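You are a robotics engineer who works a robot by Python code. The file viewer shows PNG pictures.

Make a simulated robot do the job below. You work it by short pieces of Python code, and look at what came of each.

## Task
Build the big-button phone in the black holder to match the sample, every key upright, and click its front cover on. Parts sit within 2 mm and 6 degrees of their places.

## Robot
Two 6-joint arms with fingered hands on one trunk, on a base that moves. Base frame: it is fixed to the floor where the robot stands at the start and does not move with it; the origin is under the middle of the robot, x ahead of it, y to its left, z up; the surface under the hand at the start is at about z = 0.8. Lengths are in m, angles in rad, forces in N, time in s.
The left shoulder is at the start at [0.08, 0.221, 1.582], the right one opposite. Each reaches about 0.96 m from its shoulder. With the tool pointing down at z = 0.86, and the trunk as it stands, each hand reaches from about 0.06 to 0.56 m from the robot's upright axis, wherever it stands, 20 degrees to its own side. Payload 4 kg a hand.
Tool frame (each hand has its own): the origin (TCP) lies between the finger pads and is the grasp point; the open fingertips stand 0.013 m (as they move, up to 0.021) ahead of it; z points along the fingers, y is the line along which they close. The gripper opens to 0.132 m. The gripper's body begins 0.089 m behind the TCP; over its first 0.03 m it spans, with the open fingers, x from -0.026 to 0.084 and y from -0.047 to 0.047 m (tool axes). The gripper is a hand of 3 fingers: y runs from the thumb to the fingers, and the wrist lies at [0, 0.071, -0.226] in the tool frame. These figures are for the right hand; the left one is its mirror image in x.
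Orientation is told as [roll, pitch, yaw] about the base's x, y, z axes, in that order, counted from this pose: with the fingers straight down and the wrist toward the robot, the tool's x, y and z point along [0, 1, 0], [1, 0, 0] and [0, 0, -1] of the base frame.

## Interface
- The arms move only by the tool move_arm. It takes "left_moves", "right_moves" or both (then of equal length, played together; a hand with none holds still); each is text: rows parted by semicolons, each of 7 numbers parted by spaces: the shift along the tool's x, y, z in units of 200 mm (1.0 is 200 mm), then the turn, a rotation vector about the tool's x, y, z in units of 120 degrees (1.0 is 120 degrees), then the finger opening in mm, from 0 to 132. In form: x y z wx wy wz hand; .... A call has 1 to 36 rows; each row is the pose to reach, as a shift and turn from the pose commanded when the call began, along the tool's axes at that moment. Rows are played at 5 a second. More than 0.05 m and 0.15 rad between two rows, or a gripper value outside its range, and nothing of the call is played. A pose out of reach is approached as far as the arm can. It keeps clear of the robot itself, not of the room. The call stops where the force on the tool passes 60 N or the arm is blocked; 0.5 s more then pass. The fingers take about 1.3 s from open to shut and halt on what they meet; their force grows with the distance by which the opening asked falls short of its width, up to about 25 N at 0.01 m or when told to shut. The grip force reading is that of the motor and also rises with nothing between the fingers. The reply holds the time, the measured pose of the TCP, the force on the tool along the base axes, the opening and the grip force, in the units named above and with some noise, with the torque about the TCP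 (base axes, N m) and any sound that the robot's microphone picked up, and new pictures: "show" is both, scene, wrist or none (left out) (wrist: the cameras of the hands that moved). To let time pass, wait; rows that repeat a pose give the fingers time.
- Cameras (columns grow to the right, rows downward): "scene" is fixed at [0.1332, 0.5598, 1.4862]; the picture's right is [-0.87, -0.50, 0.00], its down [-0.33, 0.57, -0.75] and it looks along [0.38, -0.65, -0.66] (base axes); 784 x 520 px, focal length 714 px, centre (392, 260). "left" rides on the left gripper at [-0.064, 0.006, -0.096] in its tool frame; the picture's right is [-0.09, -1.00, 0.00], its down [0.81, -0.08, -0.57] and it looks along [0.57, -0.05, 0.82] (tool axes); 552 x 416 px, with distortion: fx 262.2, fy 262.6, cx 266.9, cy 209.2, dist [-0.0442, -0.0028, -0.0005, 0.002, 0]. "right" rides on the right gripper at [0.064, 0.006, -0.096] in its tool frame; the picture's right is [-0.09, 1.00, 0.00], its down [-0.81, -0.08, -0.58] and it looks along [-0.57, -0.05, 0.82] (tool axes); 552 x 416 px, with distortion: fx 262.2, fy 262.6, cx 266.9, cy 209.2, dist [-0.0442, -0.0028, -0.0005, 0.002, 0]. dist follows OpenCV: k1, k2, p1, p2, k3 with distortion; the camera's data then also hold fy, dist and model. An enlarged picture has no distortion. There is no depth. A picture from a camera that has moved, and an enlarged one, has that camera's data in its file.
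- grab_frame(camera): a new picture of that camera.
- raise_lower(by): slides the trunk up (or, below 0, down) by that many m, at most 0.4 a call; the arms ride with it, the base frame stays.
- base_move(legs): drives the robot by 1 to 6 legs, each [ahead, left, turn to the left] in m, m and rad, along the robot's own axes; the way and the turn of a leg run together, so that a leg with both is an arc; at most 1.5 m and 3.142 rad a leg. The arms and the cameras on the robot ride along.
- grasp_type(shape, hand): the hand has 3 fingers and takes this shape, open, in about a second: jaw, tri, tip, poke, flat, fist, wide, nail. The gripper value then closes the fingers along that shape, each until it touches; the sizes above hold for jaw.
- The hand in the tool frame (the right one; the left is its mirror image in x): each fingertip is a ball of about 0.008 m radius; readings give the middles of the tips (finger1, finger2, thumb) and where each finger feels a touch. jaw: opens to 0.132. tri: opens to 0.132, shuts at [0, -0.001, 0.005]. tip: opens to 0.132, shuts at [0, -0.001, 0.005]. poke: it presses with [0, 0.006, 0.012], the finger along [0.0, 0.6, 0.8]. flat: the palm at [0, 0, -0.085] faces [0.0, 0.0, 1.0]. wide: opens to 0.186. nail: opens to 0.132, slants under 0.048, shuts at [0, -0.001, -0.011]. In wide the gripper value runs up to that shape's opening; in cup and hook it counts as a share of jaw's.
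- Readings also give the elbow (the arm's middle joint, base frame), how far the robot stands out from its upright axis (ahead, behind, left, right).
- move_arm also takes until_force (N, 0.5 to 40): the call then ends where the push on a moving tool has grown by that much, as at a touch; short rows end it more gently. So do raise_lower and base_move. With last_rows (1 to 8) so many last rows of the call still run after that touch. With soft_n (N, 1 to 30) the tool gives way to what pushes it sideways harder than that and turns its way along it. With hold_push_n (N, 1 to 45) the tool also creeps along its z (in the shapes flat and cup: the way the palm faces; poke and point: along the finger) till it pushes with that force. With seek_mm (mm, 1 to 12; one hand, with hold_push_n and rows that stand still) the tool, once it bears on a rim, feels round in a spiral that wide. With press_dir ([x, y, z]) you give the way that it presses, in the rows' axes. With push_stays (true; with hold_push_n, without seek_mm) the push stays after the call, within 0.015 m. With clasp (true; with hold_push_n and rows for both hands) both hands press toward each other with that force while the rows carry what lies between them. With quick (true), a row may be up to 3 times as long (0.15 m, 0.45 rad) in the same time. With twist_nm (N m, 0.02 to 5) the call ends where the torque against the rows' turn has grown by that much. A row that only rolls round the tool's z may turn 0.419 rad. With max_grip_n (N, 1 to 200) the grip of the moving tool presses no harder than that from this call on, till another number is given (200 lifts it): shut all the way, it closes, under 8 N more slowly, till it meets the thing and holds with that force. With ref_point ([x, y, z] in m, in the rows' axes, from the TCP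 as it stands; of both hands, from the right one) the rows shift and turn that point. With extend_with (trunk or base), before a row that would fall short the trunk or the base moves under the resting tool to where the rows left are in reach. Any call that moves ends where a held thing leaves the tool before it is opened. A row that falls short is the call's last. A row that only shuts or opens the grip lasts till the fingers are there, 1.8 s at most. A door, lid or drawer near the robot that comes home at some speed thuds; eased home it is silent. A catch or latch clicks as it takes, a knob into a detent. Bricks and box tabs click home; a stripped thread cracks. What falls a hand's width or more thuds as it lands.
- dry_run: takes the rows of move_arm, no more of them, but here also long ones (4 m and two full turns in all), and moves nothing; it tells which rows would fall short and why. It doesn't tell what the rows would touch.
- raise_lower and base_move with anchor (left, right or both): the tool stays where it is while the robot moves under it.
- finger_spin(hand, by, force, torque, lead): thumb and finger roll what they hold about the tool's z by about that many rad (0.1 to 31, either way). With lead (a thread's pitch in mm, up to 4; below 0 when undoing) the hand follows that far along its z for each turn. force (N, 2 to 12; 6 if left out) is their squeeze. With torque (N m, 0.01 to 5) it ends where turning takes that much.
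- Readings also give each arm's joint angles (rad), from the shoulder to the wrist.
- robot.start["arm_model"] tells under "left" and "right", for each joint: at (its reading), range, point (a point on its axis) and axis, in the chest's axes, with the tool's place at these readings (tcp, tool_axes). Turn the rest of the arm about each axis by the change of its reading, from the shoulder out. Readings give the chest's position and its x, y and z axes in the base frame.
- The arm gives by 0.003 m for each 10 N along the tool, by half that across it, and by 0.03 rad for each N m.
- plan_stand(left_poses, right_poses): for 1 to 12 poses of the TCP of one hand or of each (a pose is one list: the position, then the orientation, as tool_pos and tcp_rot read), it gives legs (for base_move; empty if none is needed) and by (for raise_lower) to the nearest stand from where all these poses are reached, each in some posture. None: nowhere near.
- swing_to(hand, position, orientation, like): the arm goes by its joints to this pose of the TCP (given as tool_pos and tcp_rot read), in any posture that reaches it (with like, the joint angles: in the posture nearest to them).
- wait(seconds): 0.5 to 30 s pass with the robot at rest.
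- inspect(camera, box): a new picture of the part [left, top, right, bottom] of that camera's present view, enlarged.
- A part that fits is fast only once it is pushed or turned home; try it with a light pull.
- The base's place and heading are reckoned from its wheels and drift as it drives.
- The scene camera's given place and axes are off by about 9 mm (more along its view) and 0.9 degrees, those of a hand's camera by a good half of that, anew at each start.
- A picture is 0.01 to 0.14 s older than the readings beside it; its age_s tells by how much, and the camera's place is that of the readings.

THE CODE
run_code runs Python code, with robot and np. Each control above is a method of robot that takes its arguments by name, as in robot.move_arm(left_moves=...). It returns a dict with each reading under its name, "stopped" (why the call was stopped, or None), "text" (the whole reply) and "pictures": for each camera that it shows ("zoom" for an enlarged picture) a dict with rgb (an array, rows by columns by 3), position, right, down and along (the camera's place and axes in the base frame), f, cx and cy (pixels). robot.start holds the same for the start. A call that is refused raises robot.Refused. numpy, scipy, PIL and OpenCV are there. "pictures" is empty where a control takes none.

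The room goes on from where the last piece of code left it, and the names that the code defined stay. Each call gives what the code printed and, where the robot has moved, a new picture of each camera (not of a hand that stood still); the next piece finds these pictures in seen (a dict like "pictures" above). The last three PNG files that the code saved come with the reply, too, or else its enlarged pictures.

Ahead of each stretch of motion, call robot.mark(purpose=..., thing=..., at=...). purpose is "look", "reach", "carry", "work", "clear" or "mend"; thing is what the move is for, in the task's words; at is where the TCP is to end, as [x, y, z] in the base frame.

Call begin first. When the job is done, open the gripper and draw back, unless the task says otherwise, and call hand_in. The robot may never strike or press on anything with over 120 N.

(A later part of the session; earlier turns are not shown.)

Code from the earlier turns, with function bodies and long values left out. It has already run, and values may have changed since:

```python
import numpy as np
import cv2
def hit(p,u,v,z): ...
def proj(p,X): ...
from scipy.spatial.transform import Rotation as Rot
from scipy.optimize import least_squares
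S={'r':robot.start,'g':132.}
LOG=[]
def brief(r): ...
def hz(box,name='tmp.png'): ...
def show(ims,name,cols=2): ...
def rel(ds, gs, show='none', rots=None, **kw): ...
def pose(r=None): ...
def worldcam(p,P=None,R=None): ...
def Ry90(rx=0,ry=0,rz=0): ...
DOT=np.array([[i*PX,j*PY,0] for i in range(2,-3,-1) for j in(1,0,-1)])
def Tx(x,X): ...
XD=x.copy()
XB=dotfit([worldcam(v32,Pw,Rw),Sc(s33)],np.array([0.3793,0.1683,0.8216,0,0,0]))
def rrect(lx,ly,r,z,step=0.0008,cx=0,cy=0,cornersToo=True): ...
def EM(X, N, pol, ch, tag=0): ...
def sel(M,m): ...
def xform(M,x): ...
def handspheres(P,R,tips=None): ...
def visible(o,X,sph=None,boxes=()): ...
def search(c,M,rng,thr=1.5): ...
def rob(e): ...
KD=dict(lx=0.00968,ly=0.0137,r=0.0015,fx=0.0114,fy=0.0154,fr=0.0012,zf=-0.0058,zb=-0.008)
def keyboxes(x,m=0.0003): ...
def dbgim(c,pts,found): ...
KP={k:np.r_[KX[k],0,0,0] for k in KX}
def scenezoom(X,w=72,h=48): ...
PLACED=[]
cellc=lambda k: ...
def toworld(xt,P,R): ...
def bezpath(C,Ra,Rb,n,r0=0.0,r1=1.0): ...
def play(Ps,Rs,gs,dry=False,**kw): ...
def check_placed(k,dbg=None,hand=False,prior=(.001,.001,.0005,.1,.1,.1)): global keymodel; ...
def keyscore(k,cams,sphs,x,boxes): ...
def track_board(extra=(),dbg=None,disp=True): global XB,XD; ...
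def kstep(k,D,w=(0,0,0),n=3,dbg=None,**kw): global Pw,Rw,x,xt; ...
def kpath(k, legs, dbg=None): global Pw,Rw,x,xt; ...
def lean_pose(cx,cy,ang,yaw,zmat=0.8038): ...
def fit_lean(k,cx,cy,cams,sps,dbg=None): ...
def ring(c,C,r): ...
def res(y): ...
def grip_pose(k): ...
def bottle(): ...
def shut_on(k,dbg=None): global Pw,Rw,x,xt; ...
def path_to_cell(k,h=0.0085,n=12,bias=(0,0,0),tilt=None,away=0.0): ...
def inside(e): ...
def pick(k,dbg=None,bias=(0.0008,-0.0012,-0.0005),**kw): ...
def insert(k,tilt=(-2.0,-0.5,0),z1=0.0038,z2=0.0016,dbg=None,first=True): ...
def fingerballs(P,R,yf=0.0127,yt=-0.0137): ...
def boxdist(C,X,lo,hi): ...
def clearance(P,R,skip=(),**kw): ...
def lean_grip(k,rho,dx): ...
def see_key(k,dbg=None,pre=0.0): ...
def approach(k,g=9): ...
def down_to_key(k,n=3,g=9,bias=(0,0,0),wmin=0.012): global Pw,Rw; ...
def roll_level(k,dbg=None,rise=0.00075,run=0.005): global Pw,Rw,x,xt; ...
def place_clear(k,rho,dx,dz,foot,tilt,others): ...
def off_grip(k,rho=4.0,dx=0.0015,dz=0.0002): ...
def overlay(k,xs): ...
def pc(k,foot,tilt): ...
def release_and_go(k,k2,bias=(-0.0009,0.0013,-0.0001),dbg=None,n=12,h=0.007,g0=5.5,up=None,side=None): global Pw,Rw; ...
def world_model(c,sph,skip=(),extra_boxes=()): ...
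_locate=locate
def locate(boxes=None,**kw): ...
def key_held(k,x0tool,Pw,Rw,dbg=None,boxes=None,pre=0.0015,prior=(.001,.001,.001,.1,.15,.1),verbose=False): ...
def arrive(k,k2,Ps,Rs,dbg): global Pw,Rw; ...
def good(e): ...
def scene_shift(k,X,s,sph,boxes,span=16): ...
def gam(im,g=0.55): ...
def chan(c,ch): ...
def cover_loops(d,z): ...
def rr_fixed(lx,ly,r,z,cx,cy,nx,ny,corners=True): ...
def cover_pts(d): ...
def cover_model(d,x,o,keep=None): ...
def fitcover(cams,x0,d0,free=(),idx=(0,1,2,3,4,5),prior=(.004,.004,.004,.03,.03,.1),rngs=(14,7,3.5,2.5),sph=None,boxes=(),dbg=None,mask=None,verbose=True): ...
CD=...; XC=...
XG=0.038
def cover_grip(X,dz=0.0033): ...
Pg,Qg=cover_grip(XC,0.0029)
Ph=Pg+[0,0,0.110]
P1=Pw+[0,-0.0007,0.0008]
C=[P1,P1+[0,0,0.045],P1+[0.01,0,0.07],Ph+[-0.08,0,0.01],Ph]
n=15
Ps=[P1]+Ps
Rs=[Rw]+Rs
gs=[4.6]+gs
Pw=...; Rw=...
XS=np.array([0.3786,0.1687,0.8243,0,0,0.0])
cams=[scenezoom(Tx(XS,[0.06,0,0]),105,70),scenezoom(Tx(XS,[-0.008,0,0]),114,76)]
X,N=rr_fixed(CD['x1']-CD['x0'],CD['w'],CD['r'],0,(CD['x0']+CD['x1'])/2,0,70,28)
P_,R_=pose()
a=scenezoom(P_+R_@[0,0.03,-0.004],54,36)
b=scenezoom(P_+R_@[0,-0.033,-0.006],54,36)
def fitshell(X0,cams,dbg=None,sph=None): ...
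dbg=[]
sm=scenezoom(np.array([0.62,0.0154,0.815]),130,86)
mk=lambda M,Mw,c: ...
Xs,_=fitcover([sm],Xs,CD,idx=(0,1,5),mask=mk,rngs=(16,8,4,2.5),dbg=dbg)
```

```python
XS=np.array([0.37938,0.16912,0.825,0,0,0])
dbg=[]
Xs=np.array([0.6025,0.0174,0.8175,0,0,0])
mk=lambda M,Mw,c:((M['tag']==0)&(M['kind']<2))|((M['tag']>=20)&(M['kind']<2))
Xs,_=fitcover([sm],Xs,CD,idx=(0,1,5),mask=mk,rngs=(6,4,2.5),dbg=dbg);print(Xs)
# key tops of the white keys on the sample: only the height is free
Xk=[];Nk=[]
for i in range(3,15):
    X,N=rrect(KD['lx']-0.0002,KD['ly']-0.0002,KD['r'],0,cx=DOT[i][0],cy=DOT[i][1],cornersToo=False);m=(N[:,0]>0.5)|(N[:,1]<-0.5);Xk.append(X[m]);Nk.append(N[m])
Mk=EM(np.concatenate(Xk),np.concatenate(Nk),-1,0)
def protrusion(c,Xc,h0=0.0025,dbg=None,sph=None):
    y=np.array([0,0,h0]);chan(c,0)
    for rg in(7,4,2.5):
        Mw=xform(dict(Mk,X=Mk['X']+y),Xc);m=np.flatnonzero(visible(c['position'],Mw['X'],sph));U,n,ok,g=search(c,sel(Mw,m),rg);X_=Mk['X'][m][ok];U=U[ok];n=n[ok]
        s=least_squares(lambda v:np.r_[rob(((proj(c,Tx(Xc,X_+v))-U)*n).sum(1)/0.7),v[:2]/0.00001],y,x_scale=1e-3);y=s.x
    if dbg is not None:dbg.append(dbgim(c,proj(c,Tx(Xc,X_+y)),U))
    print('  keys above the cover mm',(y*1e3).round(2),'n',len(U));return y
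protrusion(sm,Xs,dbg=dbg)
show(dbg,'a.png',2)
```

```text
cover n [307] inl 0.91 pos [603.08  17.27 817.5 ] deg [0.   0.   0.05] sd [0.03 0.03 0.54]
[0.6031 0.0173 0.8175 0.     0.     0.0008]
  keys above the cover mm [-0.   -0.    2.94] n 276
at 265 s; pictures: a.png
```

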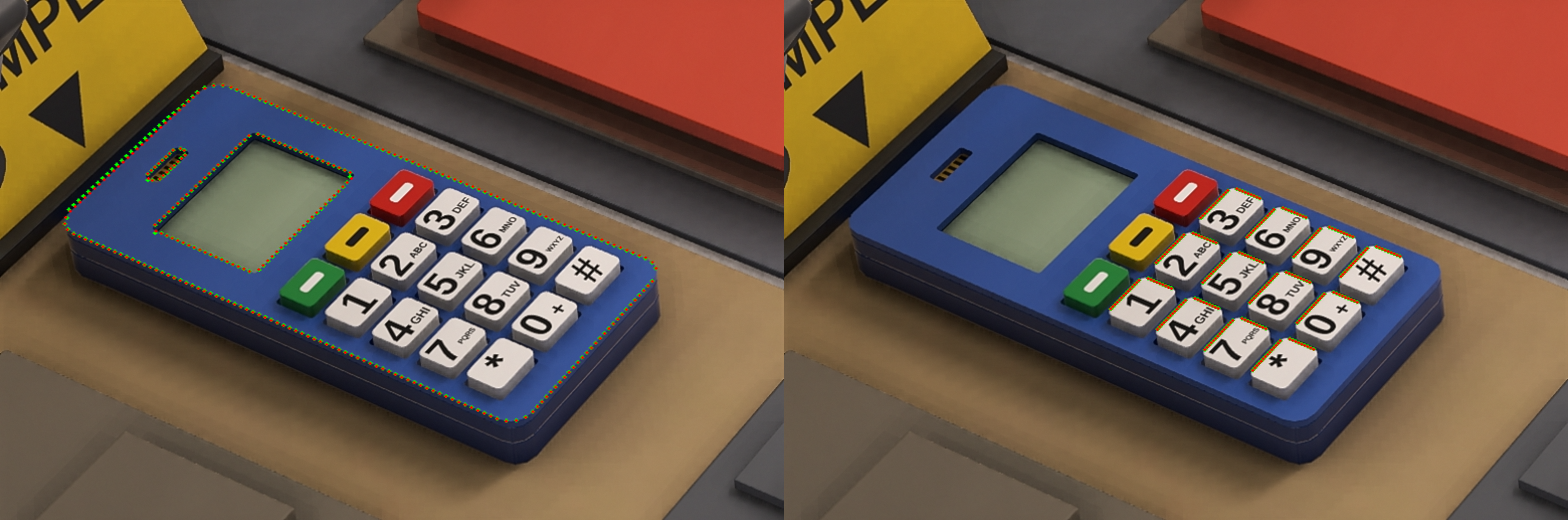

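```python
r=robot.raise_lower(by=-0.10);S['r']=r;LOG.append(r);brief(r);print(r['right_tool_pos'])
CBOX=[[170,10,340,138],[170,70,340,198],[190,170,350,290],[190,250,350,370]]
def cover_in_hand_view(X0,P,R,dbg=None,rngs=(24,12,6,3),boxes=CBOX,prior=(.003,.003,.003,.02,.02,.02),**kw):
    cams=[worldcam(hz(b),P,R) for b in boxes];sp=handspheres(P,R)[0]
    x,_=fitcover(cams,X0,CD,sph=[sp]*len(cams),rngs=rngs,dbg=dbg,prior=prior,**kw)
    return x,np.r_[R.T@(x[:3]-P),Rot.from_matrix(R.T@Rot.from_rotvec(x[3:]).as_matrix()).as_rotvec()]
def hand_from(X,t):
    R=Rot.from_rotvec(X[3:]).as_matrix()@Rot.from_rotvec(t[3:]).as_matrix().T;return X[:3]-R@t[:3],R
P_,R_=pose();P_=P_+[-0.001,0,0.001]
dbg=[]
xc,ct=cover_in_hand_view(XC,P_,R_,dbg)
Pw,Rw=hand_from(XC,ct);print('hand - grip',((Pw-Pg)*1e3).round(2),np.degrees(Rot.from_matrix(Rw@Qg.T).as_rotvec()).round(2))
show(dbg,'a.png',2)
```

```text
t 266.4 stop None pos [0.6336, 0.1842, 0.8176] rot [0.001, -0.007, -1.585] F [-0.5, 0.1, 0.1] w 0.047 gf 0.0 q [-0.188, 0.565, 0.0, 0.796, -0.682, -1.517, -1.304] chest 1.451
[0.6385, -0.2351, 0.8819]
  cover n [182, 306, 205, 48] inl 0.87 pos [594.81 181.76 812.06] deg [-0.02 -0.02 -0.98] sd [0.01 0.01 0.04 0.9  0.4  0.27]
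hand - grip [-0.24  1.58  9.43] [-0.28 -0.16  0.17]
at 266 s; pictures: scene, right, left, tmp.png, a.png
```

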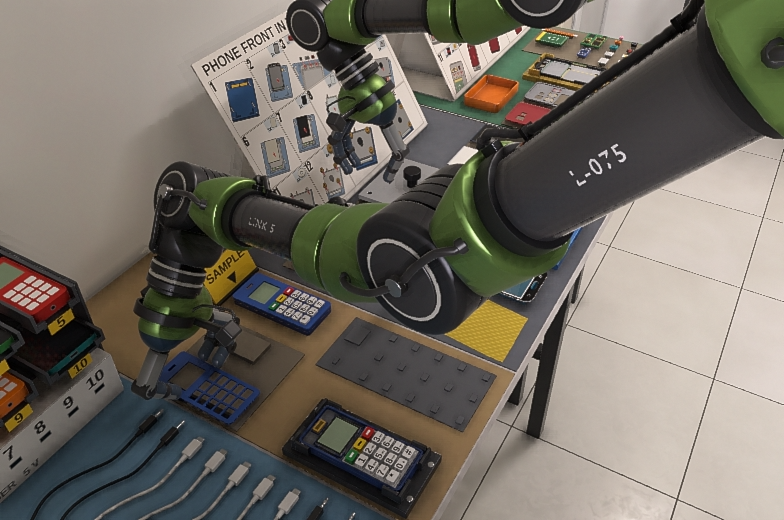

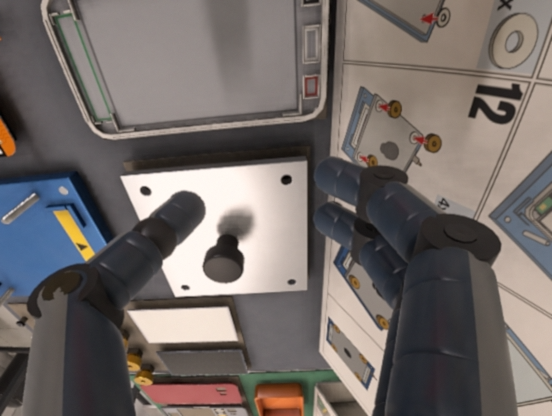

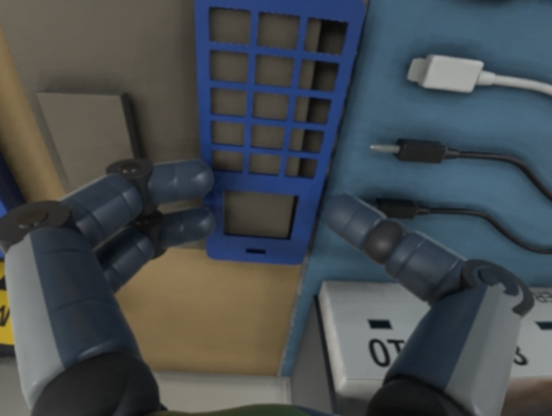

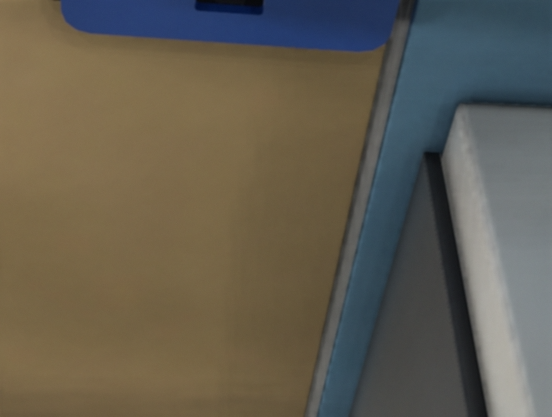

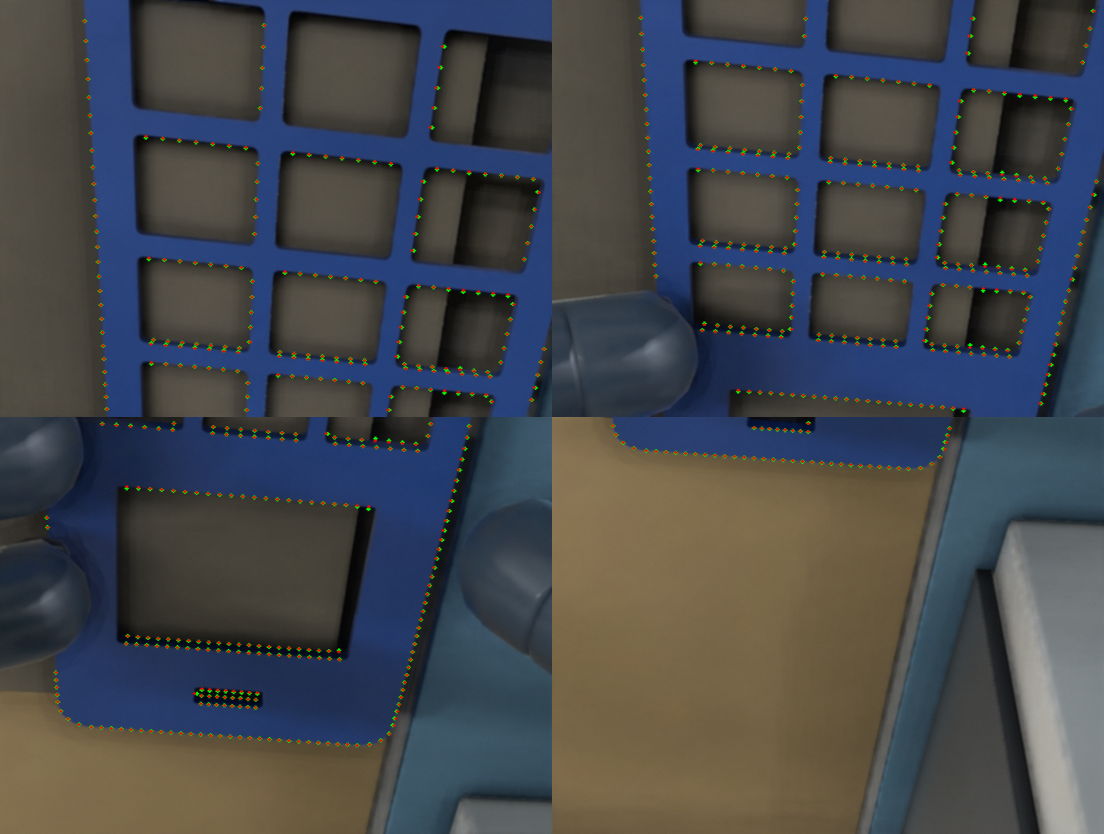

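```python
def nailview(P,R,yf=0.0285,yt=-0.0329,zf=-0.0017,zt=-0.0015):
    out=[]
    for c0,pts in[([0,yf,-0.004],[[sx+d,yf,zf] for sx in(-0.012,0.012) for d in(-0.002,0,0.002)]),([0,yt,-0.006],[[d,yt,zt] for d in(-0.002,0,0.002)])]:
        s=scenezoom(P+R@np.array(c0),42,28);s2=dict(s);s2['rgb']=gam(s['rgb'],0.5)
        out.append(dbgim(s2,proj(s,P+np.array(pts)@R.T),[]));NV.append(s)
    return out
NV=[]
ims=nailview(Pw,Rw)
tp=np.array(S['r']['left_fingertips']);print(tp)
for j,c in enumerate(NV):
    for t in tp:
        X=Pw+Rw@t;u,v=proj(c,X)[0];rad=0.008*c['f']/((X-c['position'])@c['along']);cv2.circle(ims[j],(int(u),int(v)),int(rad),(0,255,0),1)
h1=hz([150,145,240,250]);h2=hz([300,175,390,260])
for h in(h1,h2):
    c=worldcam(h,Pw,Rw);c2=dict(c);c2['rgb']=gam(c['rgb'],0.6)
    im=dbgim(c2,proj(c,Pw+np.array([[sx+d,0.0285,-0.0017] for sx in(-0.012,0.012) for d in(-0.002,0,0.002)]+[[d,-0.0329,-0.0015] for d in(-0.002,0,0.002)])@Rw.T),[])
    for t in tp:
        X=Pw+Rw@t;u,v=proj(c,X)[0];rad=0.008*c['f']/((X-c['position'])@c['along']);cv2.circle(im,(int(u),int(v)),int(rad),(0,255,0),1)
    ims.append(im)
show(ims,'a.png',2)
```

```text
[[-0.0124  0.0322 -0.0114]
 [ 0.0117  0.0308 -0.0109]
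 [ 0.     -0.0332 -0.0119]]
at 266 s; pictures: tmp.png, a.png
```

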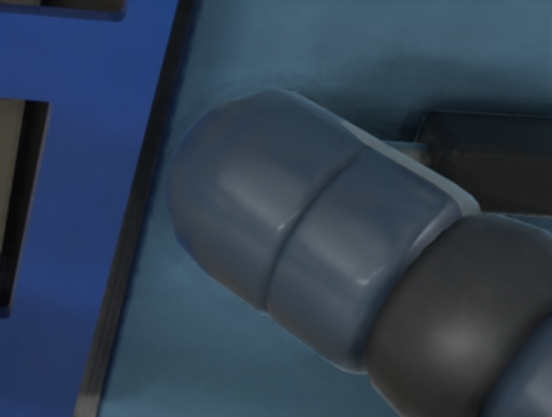

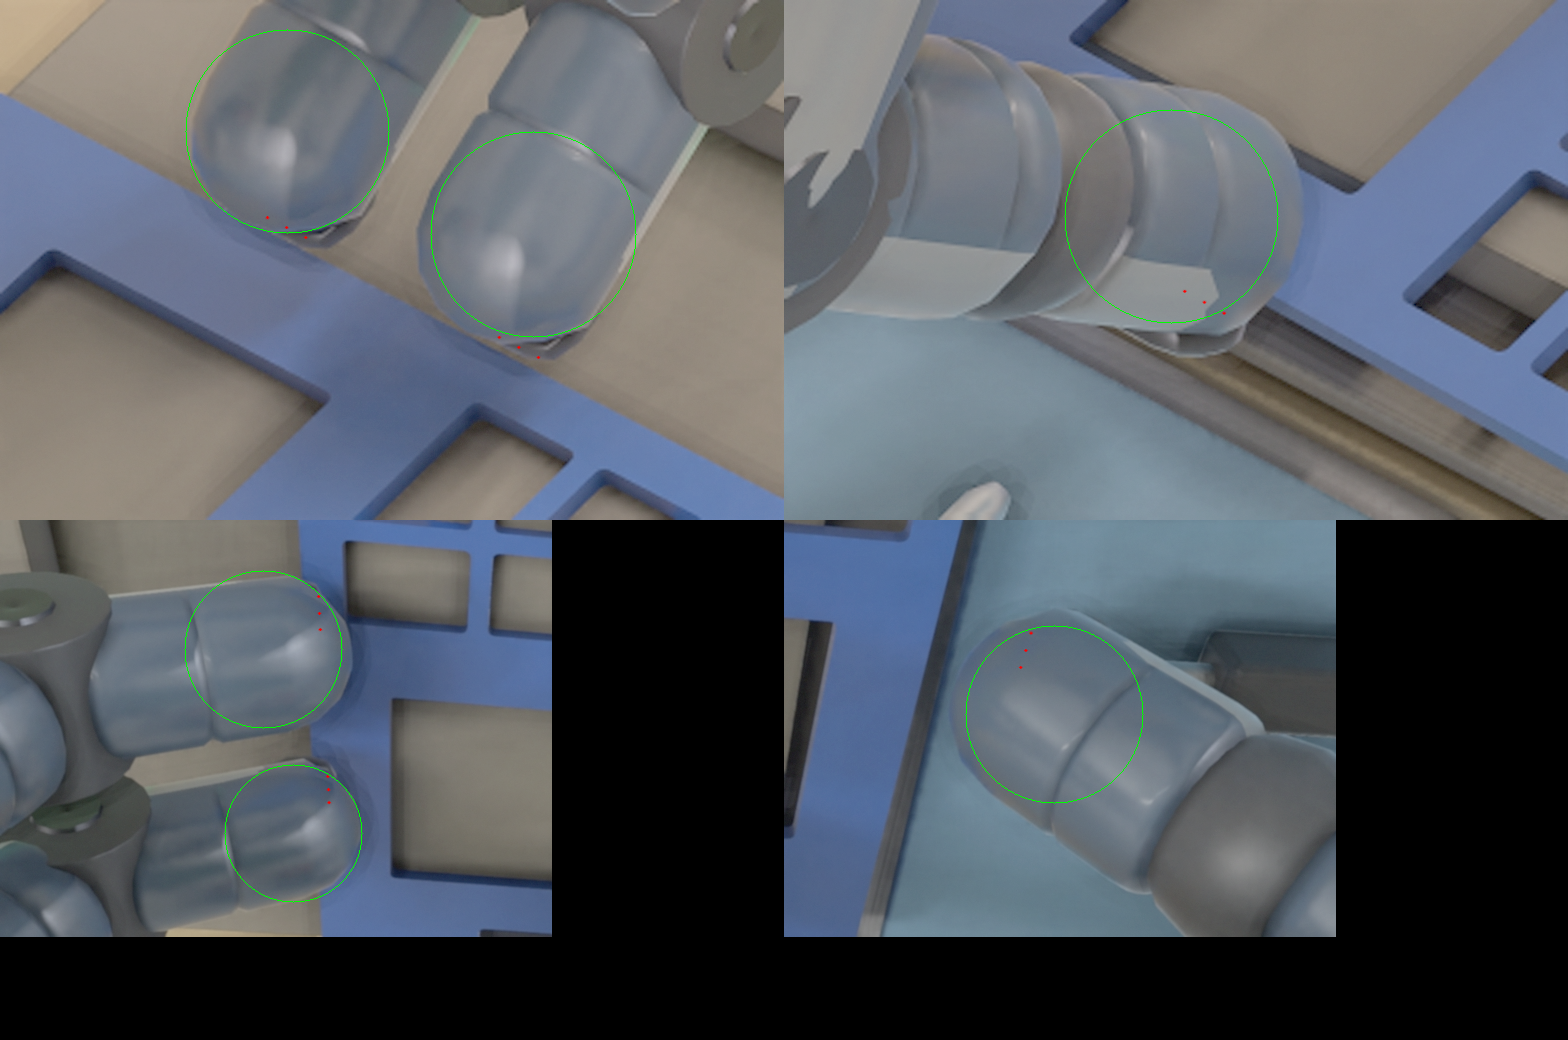

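```python
def cover_grip(X,dz=0.0026):
    return Tx(X,[XG,-0.0021,-dz]),Ry90(0.012,0,X[5])
Pg,Qg=cover_grip(XC)
CBOX=[[180,5,370,148],[180,70,350,198],[190,170,350,290]]
def cstep(D,w=(0,0,0),g=47.5,n=3,lead=True,**kw):
    D=np.array(D);w=np.array(w,float);ds=[];ws=[]
    for i in range(1,n+1):
        s=0.5-0.5*np.cos(np.pi*i/n);sl=min(1,s*1.6) if lead else s
        ds.append(D*[sl,sl,s]);ws.append(w*sl)
    return rel(ds+[D],[g]*(n+1),rots=ws+[w],**kw)
w=Rot.from_matrix(Qg@Rw.T).as_rotvec();w=np.where(np.abs(w)>0.012,w,0);D=Pg+[0,0,0.003]-Pw
print(D,w)
cstep(D,w,n=4)
dbg=[]
xc,ct=cover_in_hand_view(XC,Pw+D,Rot.from_rotvec(w).as_matrix()@Rw,dbg,rngs=(16,8,3))
Pw,Rw=hand_from(XC,ct);print('hand - grip',((Pw-Pg)*1e3).round(2),np.degrees(Rot.from_matrix(Rw@Qg.T).as_rotvec()).round(2))
NV=[];show(nailview(Pw,Rw)+dbg[1:],'a.png',2)
```

```text
[ 0.0002 -0.0052 -0.0061] [0.017 0.    0.   ]
t 267.7 stop None pos [0.6355, 0.1803, 0.8119] rot [0.0, 0.01, -1.587] F [-0.5, -0.2, -0.3] w 0.047 gf 0.1 q [-0.202, 0.586, 0.0, 0.735, -0.696, -1.499, -1.267] chest 1.451
  tips [[-0.0124, 0.0322, -0.0114], [0.0117, 0.0308, -0.0109], [0.0, -0.0332, -0.0119]] touch None []
  cover n [171, 287, 236, 72] inl 0.82 pos [595.86 183.2  814.07] deg [ 0.15 -0.2  -1.14] sd [0.01 0.01 0.04 0.81 0.41 0.24]
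hand - grip [0.11 0.72 2.27] [-0.06 -0.1   0.16]
at 268 s; pictures: scene, left, tmp.png, a.png
```

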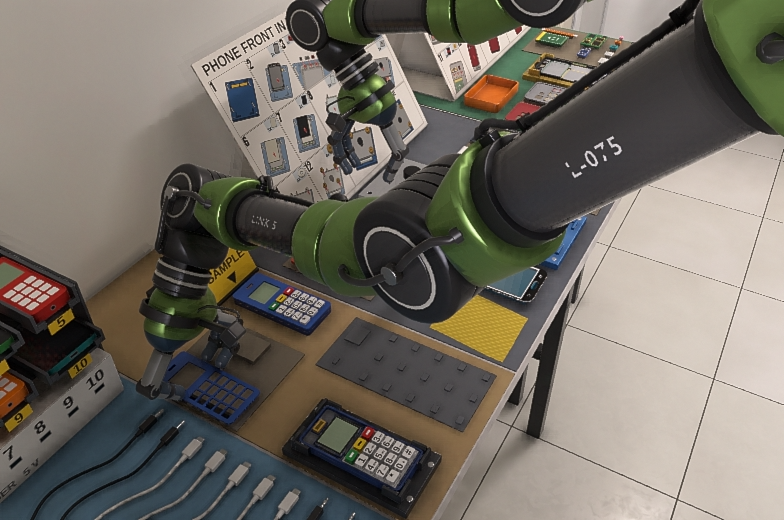

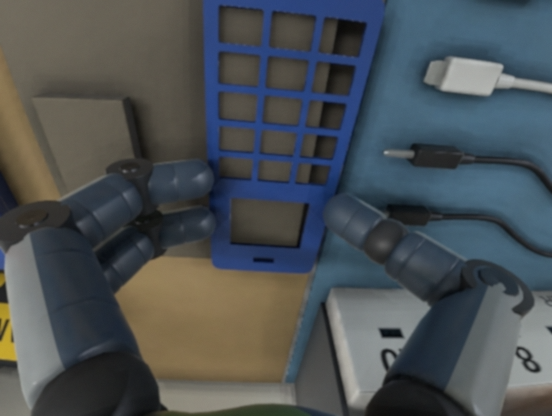

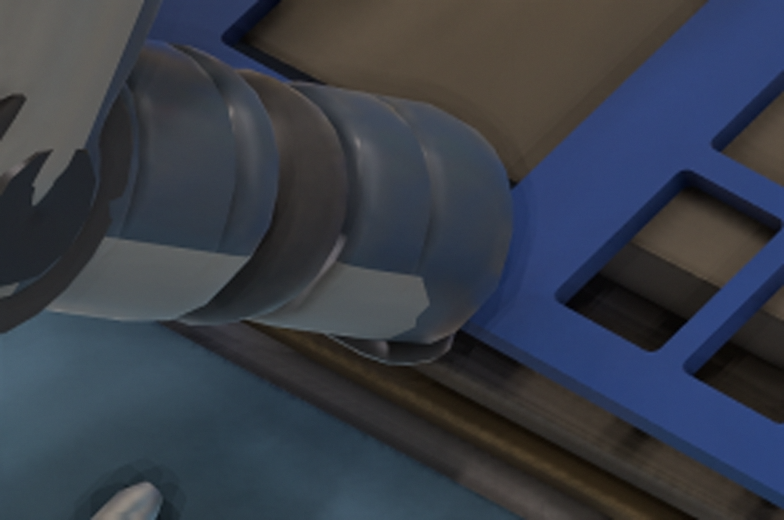

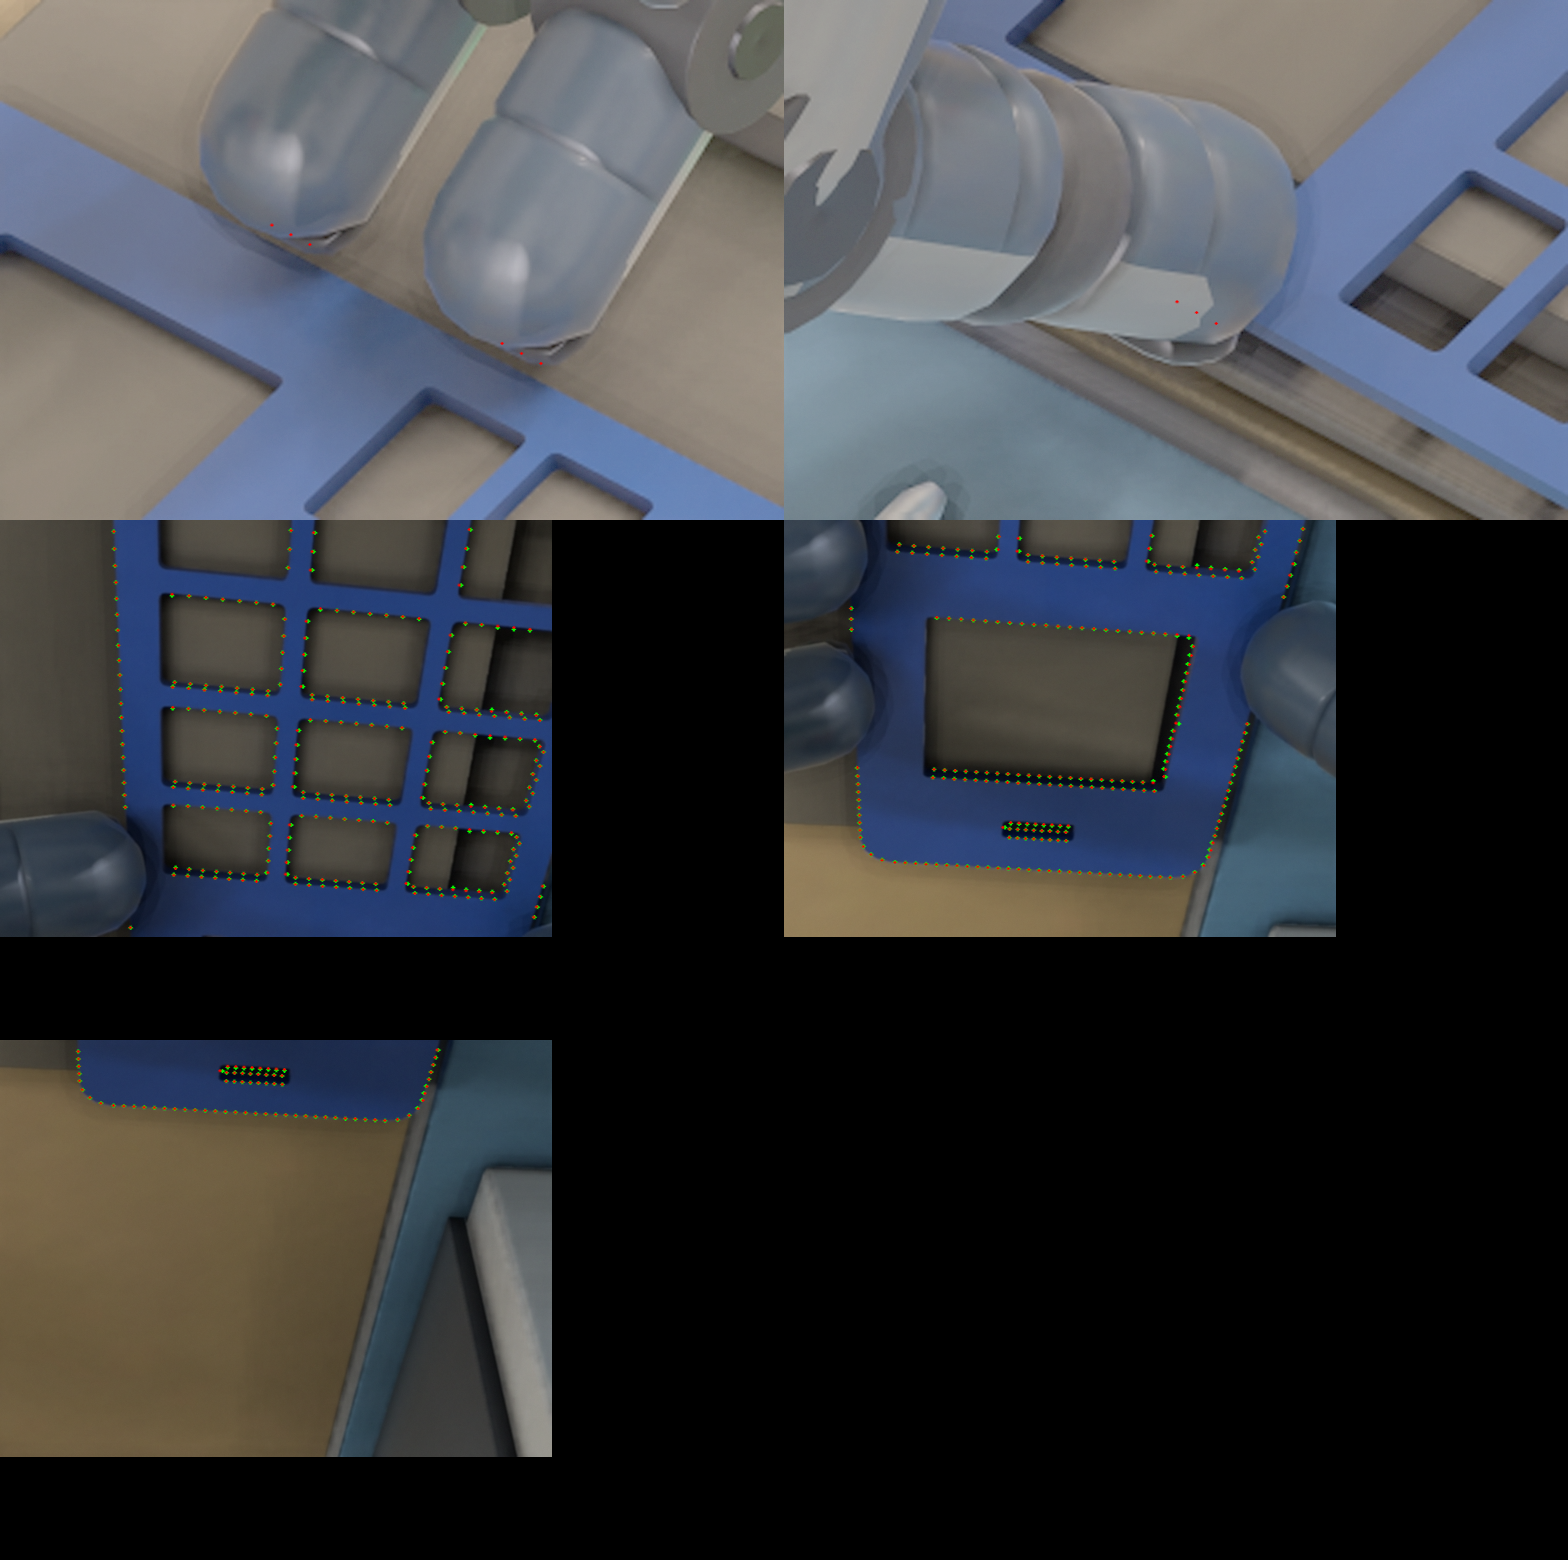

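```python
D=Pg-Pw+[0,0,-0.0001];D[0]=0
cstep(D,n=2)
dbg=[]
xc,ct=cover_in_hand_view(XC,Pw+D,Rw,dbg,rngs=(12,6,3),boxes=CBOX)
Pw,Rw=hand_from(XC,ct);print('hand - grip',((Pw-Pg)*1e3).round(2),np.degrees(Rot.from_matrix(Rw@Qg.T).as_rotvec()).round(2))
NV=[];show(nailview(Pw,Rw),'a.png',2)
```

```text
t 268.3 stop None pos [0.6345, 0.1806, 0.8097] rot [0.0, 0.01, -1.587] F [-0.5, 0.3, 0.2] w 0.047 gf 0.0 q [-0.204, 0.588, 0.0, 0.728, -0.696, -1.494, -1.262] chest 1.451
  tips [[-0.0124, 0.0322, -0.0114], [0.0117, 0.0308, -0.0109], [0.0, -0.0332, -0.0119]] touch None []
  cover n [229, 305, 245] inl 0.82 pos [596.6  183.83 813.18] deg [ 0.06 -0.07 -1.18] sd [0.01 0.01 0.03 0.9  0.36 0.25]
hand - grip [-0.52  0.12  0.14] [-0.02 -0.16  0.2 ]
at 268 s; pictures: scene, tmp.png, a.png
```

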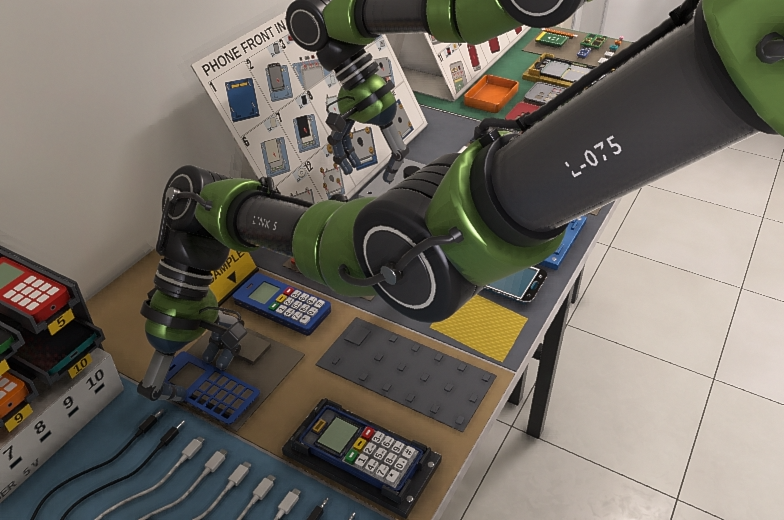

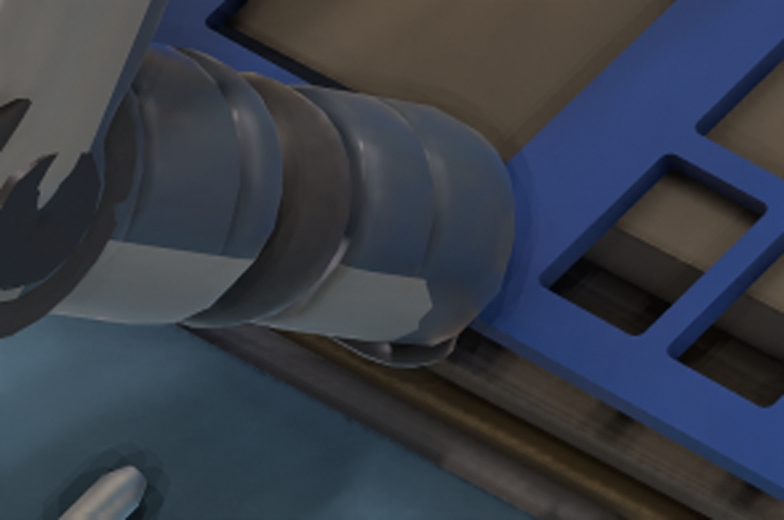

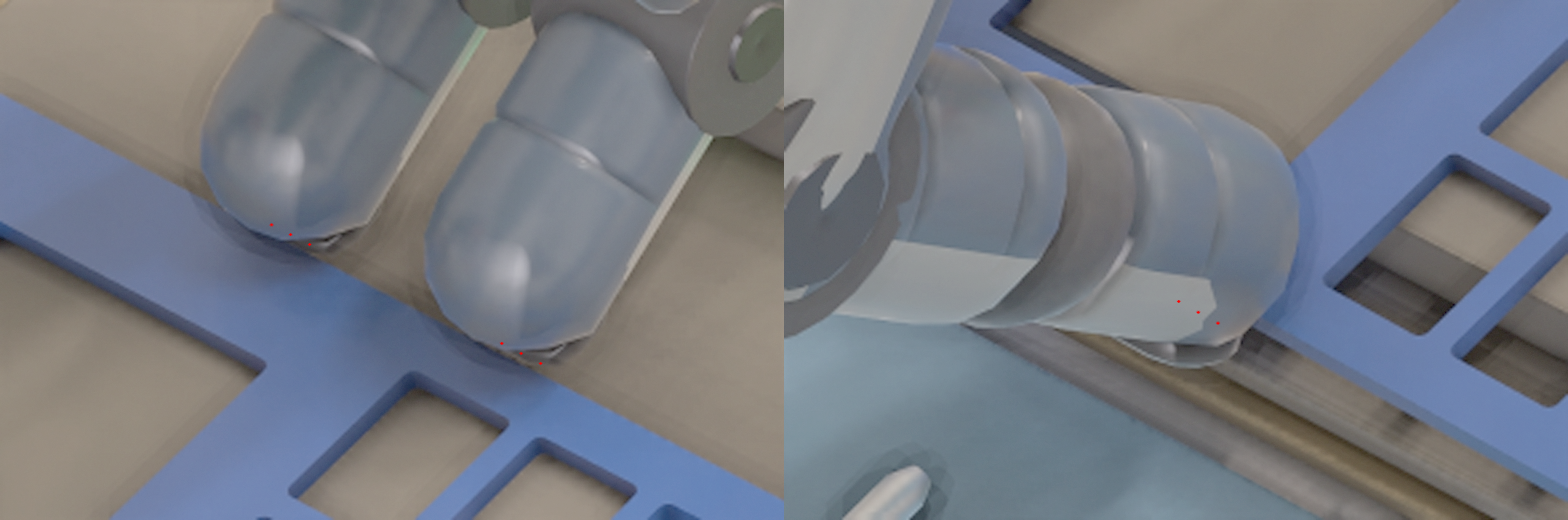

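```python
GC=33
r=rel([(0,0,0)],[GC],max_grip_n=5)
dbg=[]
xc,ct=cover_in_hand_view(XC,Pw,Rw,dbg,rngs=(12,6,3),boxes=CBOX)
print('in tool',(ct[:3]*1e3).round(2),'moved',((xc-XC)[:3]*1e3).round(2),np.degrees((xc-XC)[3:]).round(2))
NV=[];show(nailview(Pw,Rw,yf=0.027,yt=-0.0313),'a.png',2)
```

```text
t 269.3 stop None pos [0.6347, 0.1805, 0.8095] rot [0.0, 0.01, -1.587] F [0.4, 0.0, 0.4] w 0.0449 gf 5.2 q [-0.204, 0.59, 0.0, 0.723, -0.696, -1.492, -1.26] chest 1.4509
  tips [[-0.0117, 0.0301, -0.0108], [0.0113, 0.03, -0.0103], [0.0002, -0.0319, -0.0118]] touch [[-0.0158, 0.0265, -0.0036], [0.008, 0.0261, -0.0028], [-0.0005, -0.0322, -0.0023]] []
  cover n [227, 299, 242] inl 0.83 pos [595.87 184.3  813.73] deg [ 0.09 -0.1  -0.67] sd [0.01 0.01 0.03 0.92 0.37 0.27]
in tool [-37.57  -2.53  -2.78] moved [-0.1   0.38  0.34] [-0.    0.04  0.47]
at 269 s; pictures: scene, tmp.png, a.png
```

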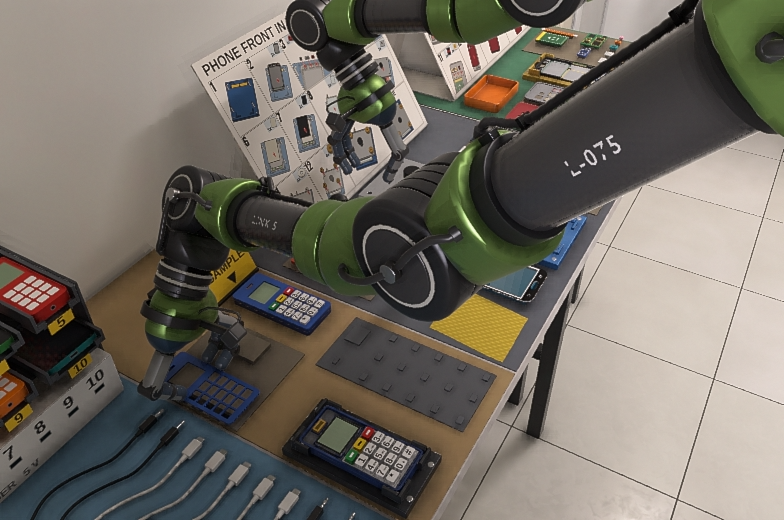

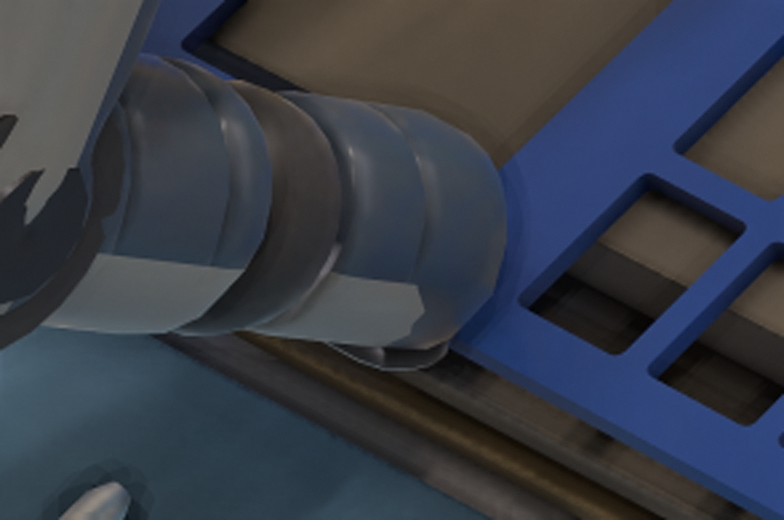

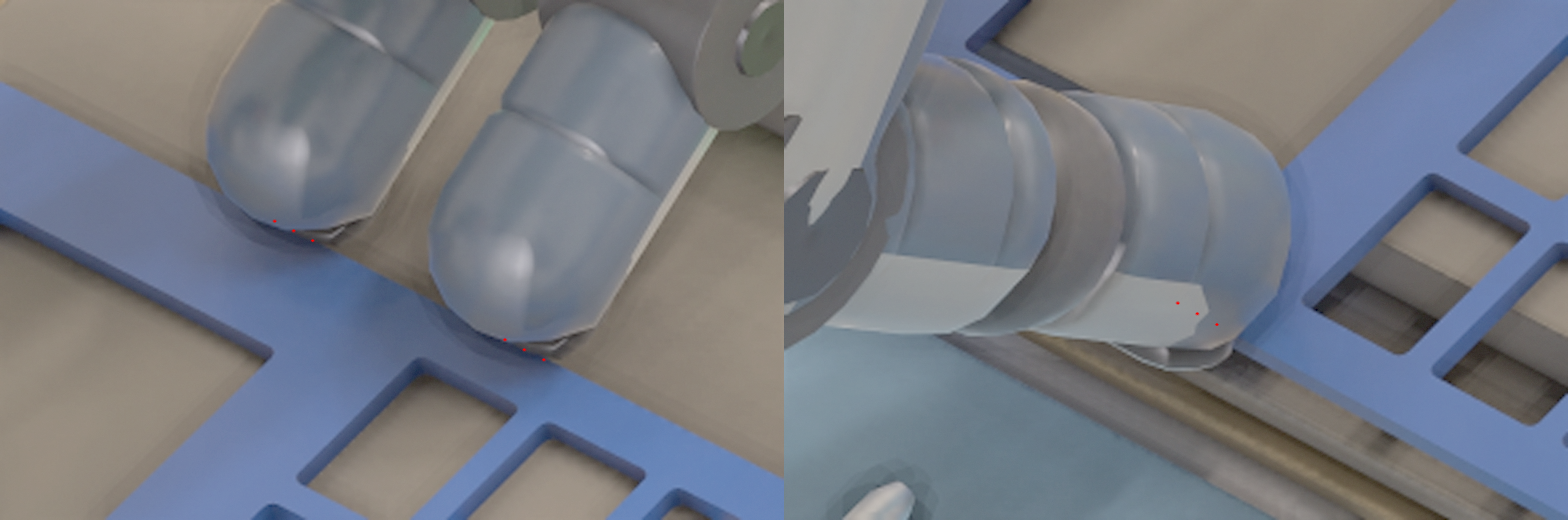

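```python
robot.mark(purpose='carry',thing='front cover',at=[0.4168,0.1668,0.8238])
ct0=ct.copy()
r=rel([(0,0,0.0006),(0,0,0.0018),(0,0,0.0035),(0,0,0.0045)],[GC]*4)
Pw=Pw+[0,0,0.0045]
def in_hand(dbg=None,rngs=(10,5,2.5),**kw):
    global ct
    xc,t=cover_in_hand_view(toworld(ct,Pw,Rw),Pw,Rw,dbg,rngs=rngs,boxes=CBOX,**kw)
    print('  in tool',(t[:3]*1e3).round(2),'at the grip',(Tx(t,[0.0375,0,0])*1e3).round(2),'turned',np.degrees((Rot.from_rotvec(t[3:])*Rot.from_rotvec(ct0[3:]).inv()).as_rotvec()).round(2));ct=t;return xc
dbg=[]
in_hand(dbg)
r=robot.wait(seconds=1.5);S['r']=r;print(r['left_touch'],r['left_grip_width'])
in_hand()
NV=[];show(nailview(Pw,Rw,yf=0.0266,yt=-0.0317),'a.png',2)
```

```text
t 270.3 stop None pos [0.6344, 0.1799, 0.8138] rot [0.0, 0.01, -1.587] F [0.6, -0.6, -0.1] w 0.0449 gf 4.7 q [-0.204, 0.583, 0.0, 0.75, -0.695, -1.506, -1.272] chest 1.451
  tips [[-0.0117, 0.0301, -0.0108], [0.0113, 0.03, -0.0103], [0.0002, -0.0319, -0.0118]] touch [[-0.0157, 0.0275, -0.0026], [0.0068, 0.0254, -0.0025], [0.0002, -0.0325, -0.0021]] []
  cover n [228, 301, 243] inl 0.71 pos [595.84 184.23 818.1 ] deg [ 0.33 -0.16 -0.62] sd [0.01 0.01 0.03 0.95 0.39 0.25]
  in tool [-37.59  -2.46  -2.66] at the grip [-0.09 -2.67 -2.66] turned [ 0.24  0.06 -0.05]
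[[-0.0168, 0.0277, -0.0032], [0.0069, 0.026, -0.0028], [-0.0002, -0.0318, -0.0017]] 0.0449
  cover n [228, 301, 243] inl 0.71 pos [595.85 184.23 818.1 ] deg [ 0.32 -0.16 -0.62] sd [0.01 0.01 0.03 0.95 0.39 0.25]
  in tool [-37.59  -2.46  -2.65] at the grip [-0.09 -2.67 -2.66] turned [ 0.23  0.06 -0.05]
at 272 s; pictures: scene, left, tmp.png, a.png
```

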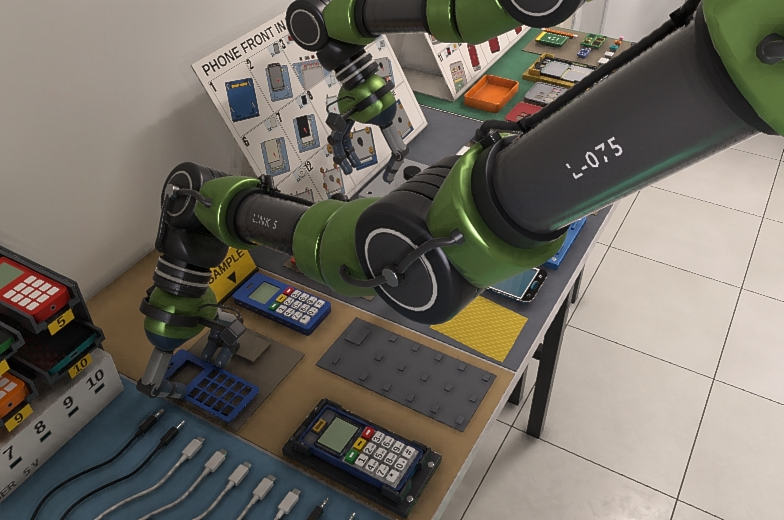

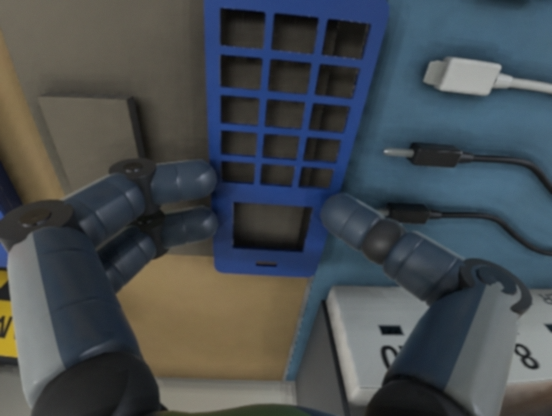

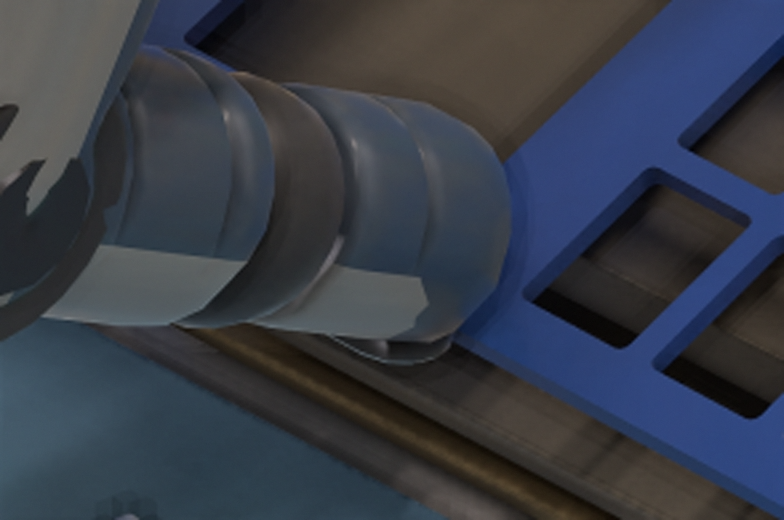

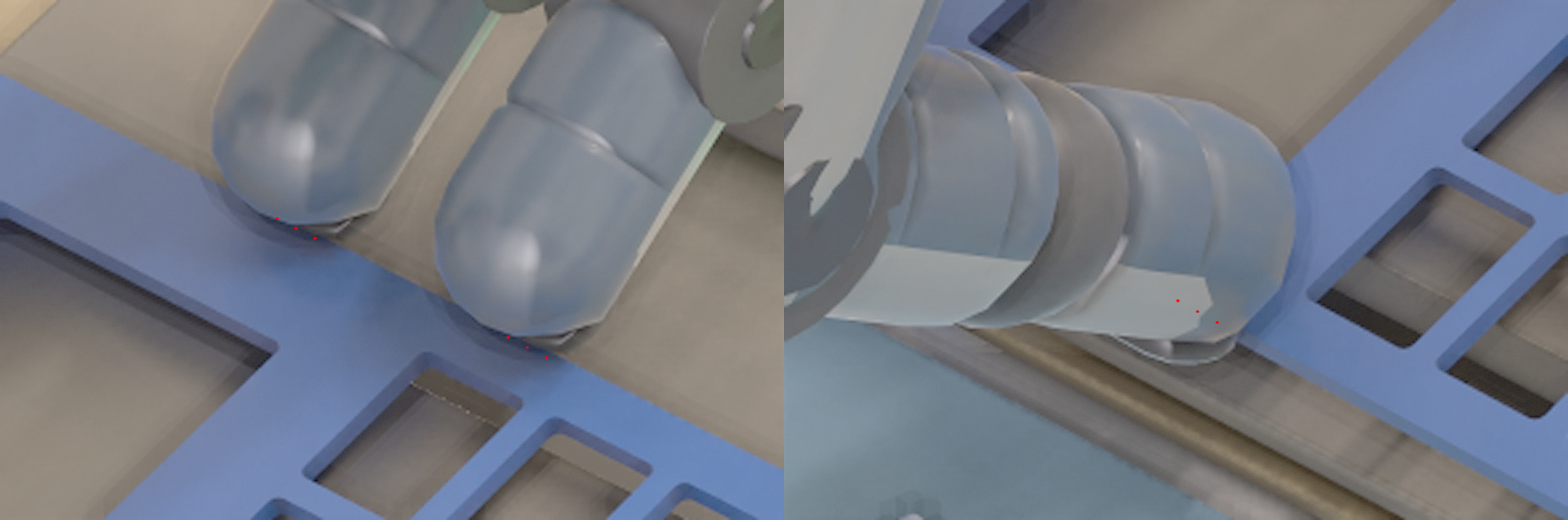

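```python
def coverboxes(X,m=0.0004):
    d=CD;B=[];t=d['t'];w=d['w']/2;hx=d['hx']/2;hy=d['hy']/2;px=0.01302;py=0.01705
    def add(x0,x1,y0,y1):B.append((X,np.array([x0-m,y0-m,-t-0.0001]),np.array([x1+m,y1+m,0.0001])))
    xe=2*px+hx
    add(d['x0'],xe,py+hy,w);add(d['x0'],xe,-w,-py-hy);add(d['x0'],xe,hy,py-hy);add(d['x0'],xe,-py+hy,-hy)
    add(d['x0'],-xe,-w,w)
    for i in(-2,-1,0,1):add(i*px+hx,(i+1)*px-hx,-w,w)
    add(xe,d['wx']-d['wlx']/2,-w,w);add(xe,d['x1'],d['wly']/2,w);add(xe,d['x1'],-w,-d['wly']/2);add(d['wx']+d['wlx']/2,d['x1'],-w,w)
    return B
km=np.mean([KP[k][:3] for k in PLACED],0)
XT=np.r_[km[:2]+[0,-0.0001],0.8266,-0.0016,0.0015,0.0005]   # the closed cover's top
print(XT)
Xh=XT.copy();Xh[2]=0.8375
Ph,Qh=hand_from(Xh,ct)
C=[Pw,Pw+[0,0,0.03],Pw+[-0.03,0,0.042],Ph+[0.02,0,0.02],Ph+[0,0,0.016],Ph]
Ps,Rs=bezpath(C,Rw,Qh,16,0.2,0.8);gs=[GC]*16;Ps+=[Ph];Rs+=[Qh];gs+=[GC]
print(np.round([[p[0],p[2]] for p in Ps],3).tolist())
if play(Ps,Rs,gs,dry=True):
    r=play(Ps,Rs,gs);print(r['left_touch'])
    Pw,Rw=Ph,Qh
    dbg=[];in_hand(dbg)
    KBOX=[[200,10,370,138],[200,80,350,193],[190,170,350,290]]
    dbg=[]
    Pw,Rw=_locate(KBOX,extra_boxes=lambda P,R:coverboxes(toworld(ct,P,R)),dbg=dbg)
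    xc=toworld(ct,Pw,Rw);print('cover - seat',((xc-XT)[:3]*1e3).round(2),np.degrees((xc-XT)[3:]).round(2))
    dbg.append(scenezoom(np.array([0.40,0.169,0.83]),150,100)['rgb'])
    show(dbg,'a.png',2)
```

```text
[ 0.3793  0.1693  0.8266 -0.0016  0.0015  0.0005]
[[0.633, 0.817], [0.633, 0.821], [0.63, 0.827], [0.622, 0.836], [0.605, 0.842], [0.584, 0.847], [0.558, 0.85], [0.529, 0.851], [0.501, 0.852], [0.475, 0.851], [0.453, 0.85], [0.436, 0.847], [0.424, 0.844], [0.418, 0.84], [0.417, 0.836], [0.417, 0.835], [0.417, 0.835]]
every row is in reach
t 274.6 stop stopped in row 12 (left hand): the held thing left the tool; the commanded pose is now the measured one pos [0.4766, 0.1695, 0.8512] rot [-0.004, 0.008, -1.577] F [0.8, -0.6, -0.4] w 0.0348 gf 4.0 q [-0.304, 0.079, 0.0, 1.597, -0.698, -1.841, -1.412] chest 1.4511
Traceback (most recent call last):
  File "code197", line 19, in <module>
    r=play(Ps,Rs,gs);print(r['left_touch'])
                           ~^^^^^^^^^^^^^^
KeyError: 'left_touch'
at 275 s; pictures: scene, left
```

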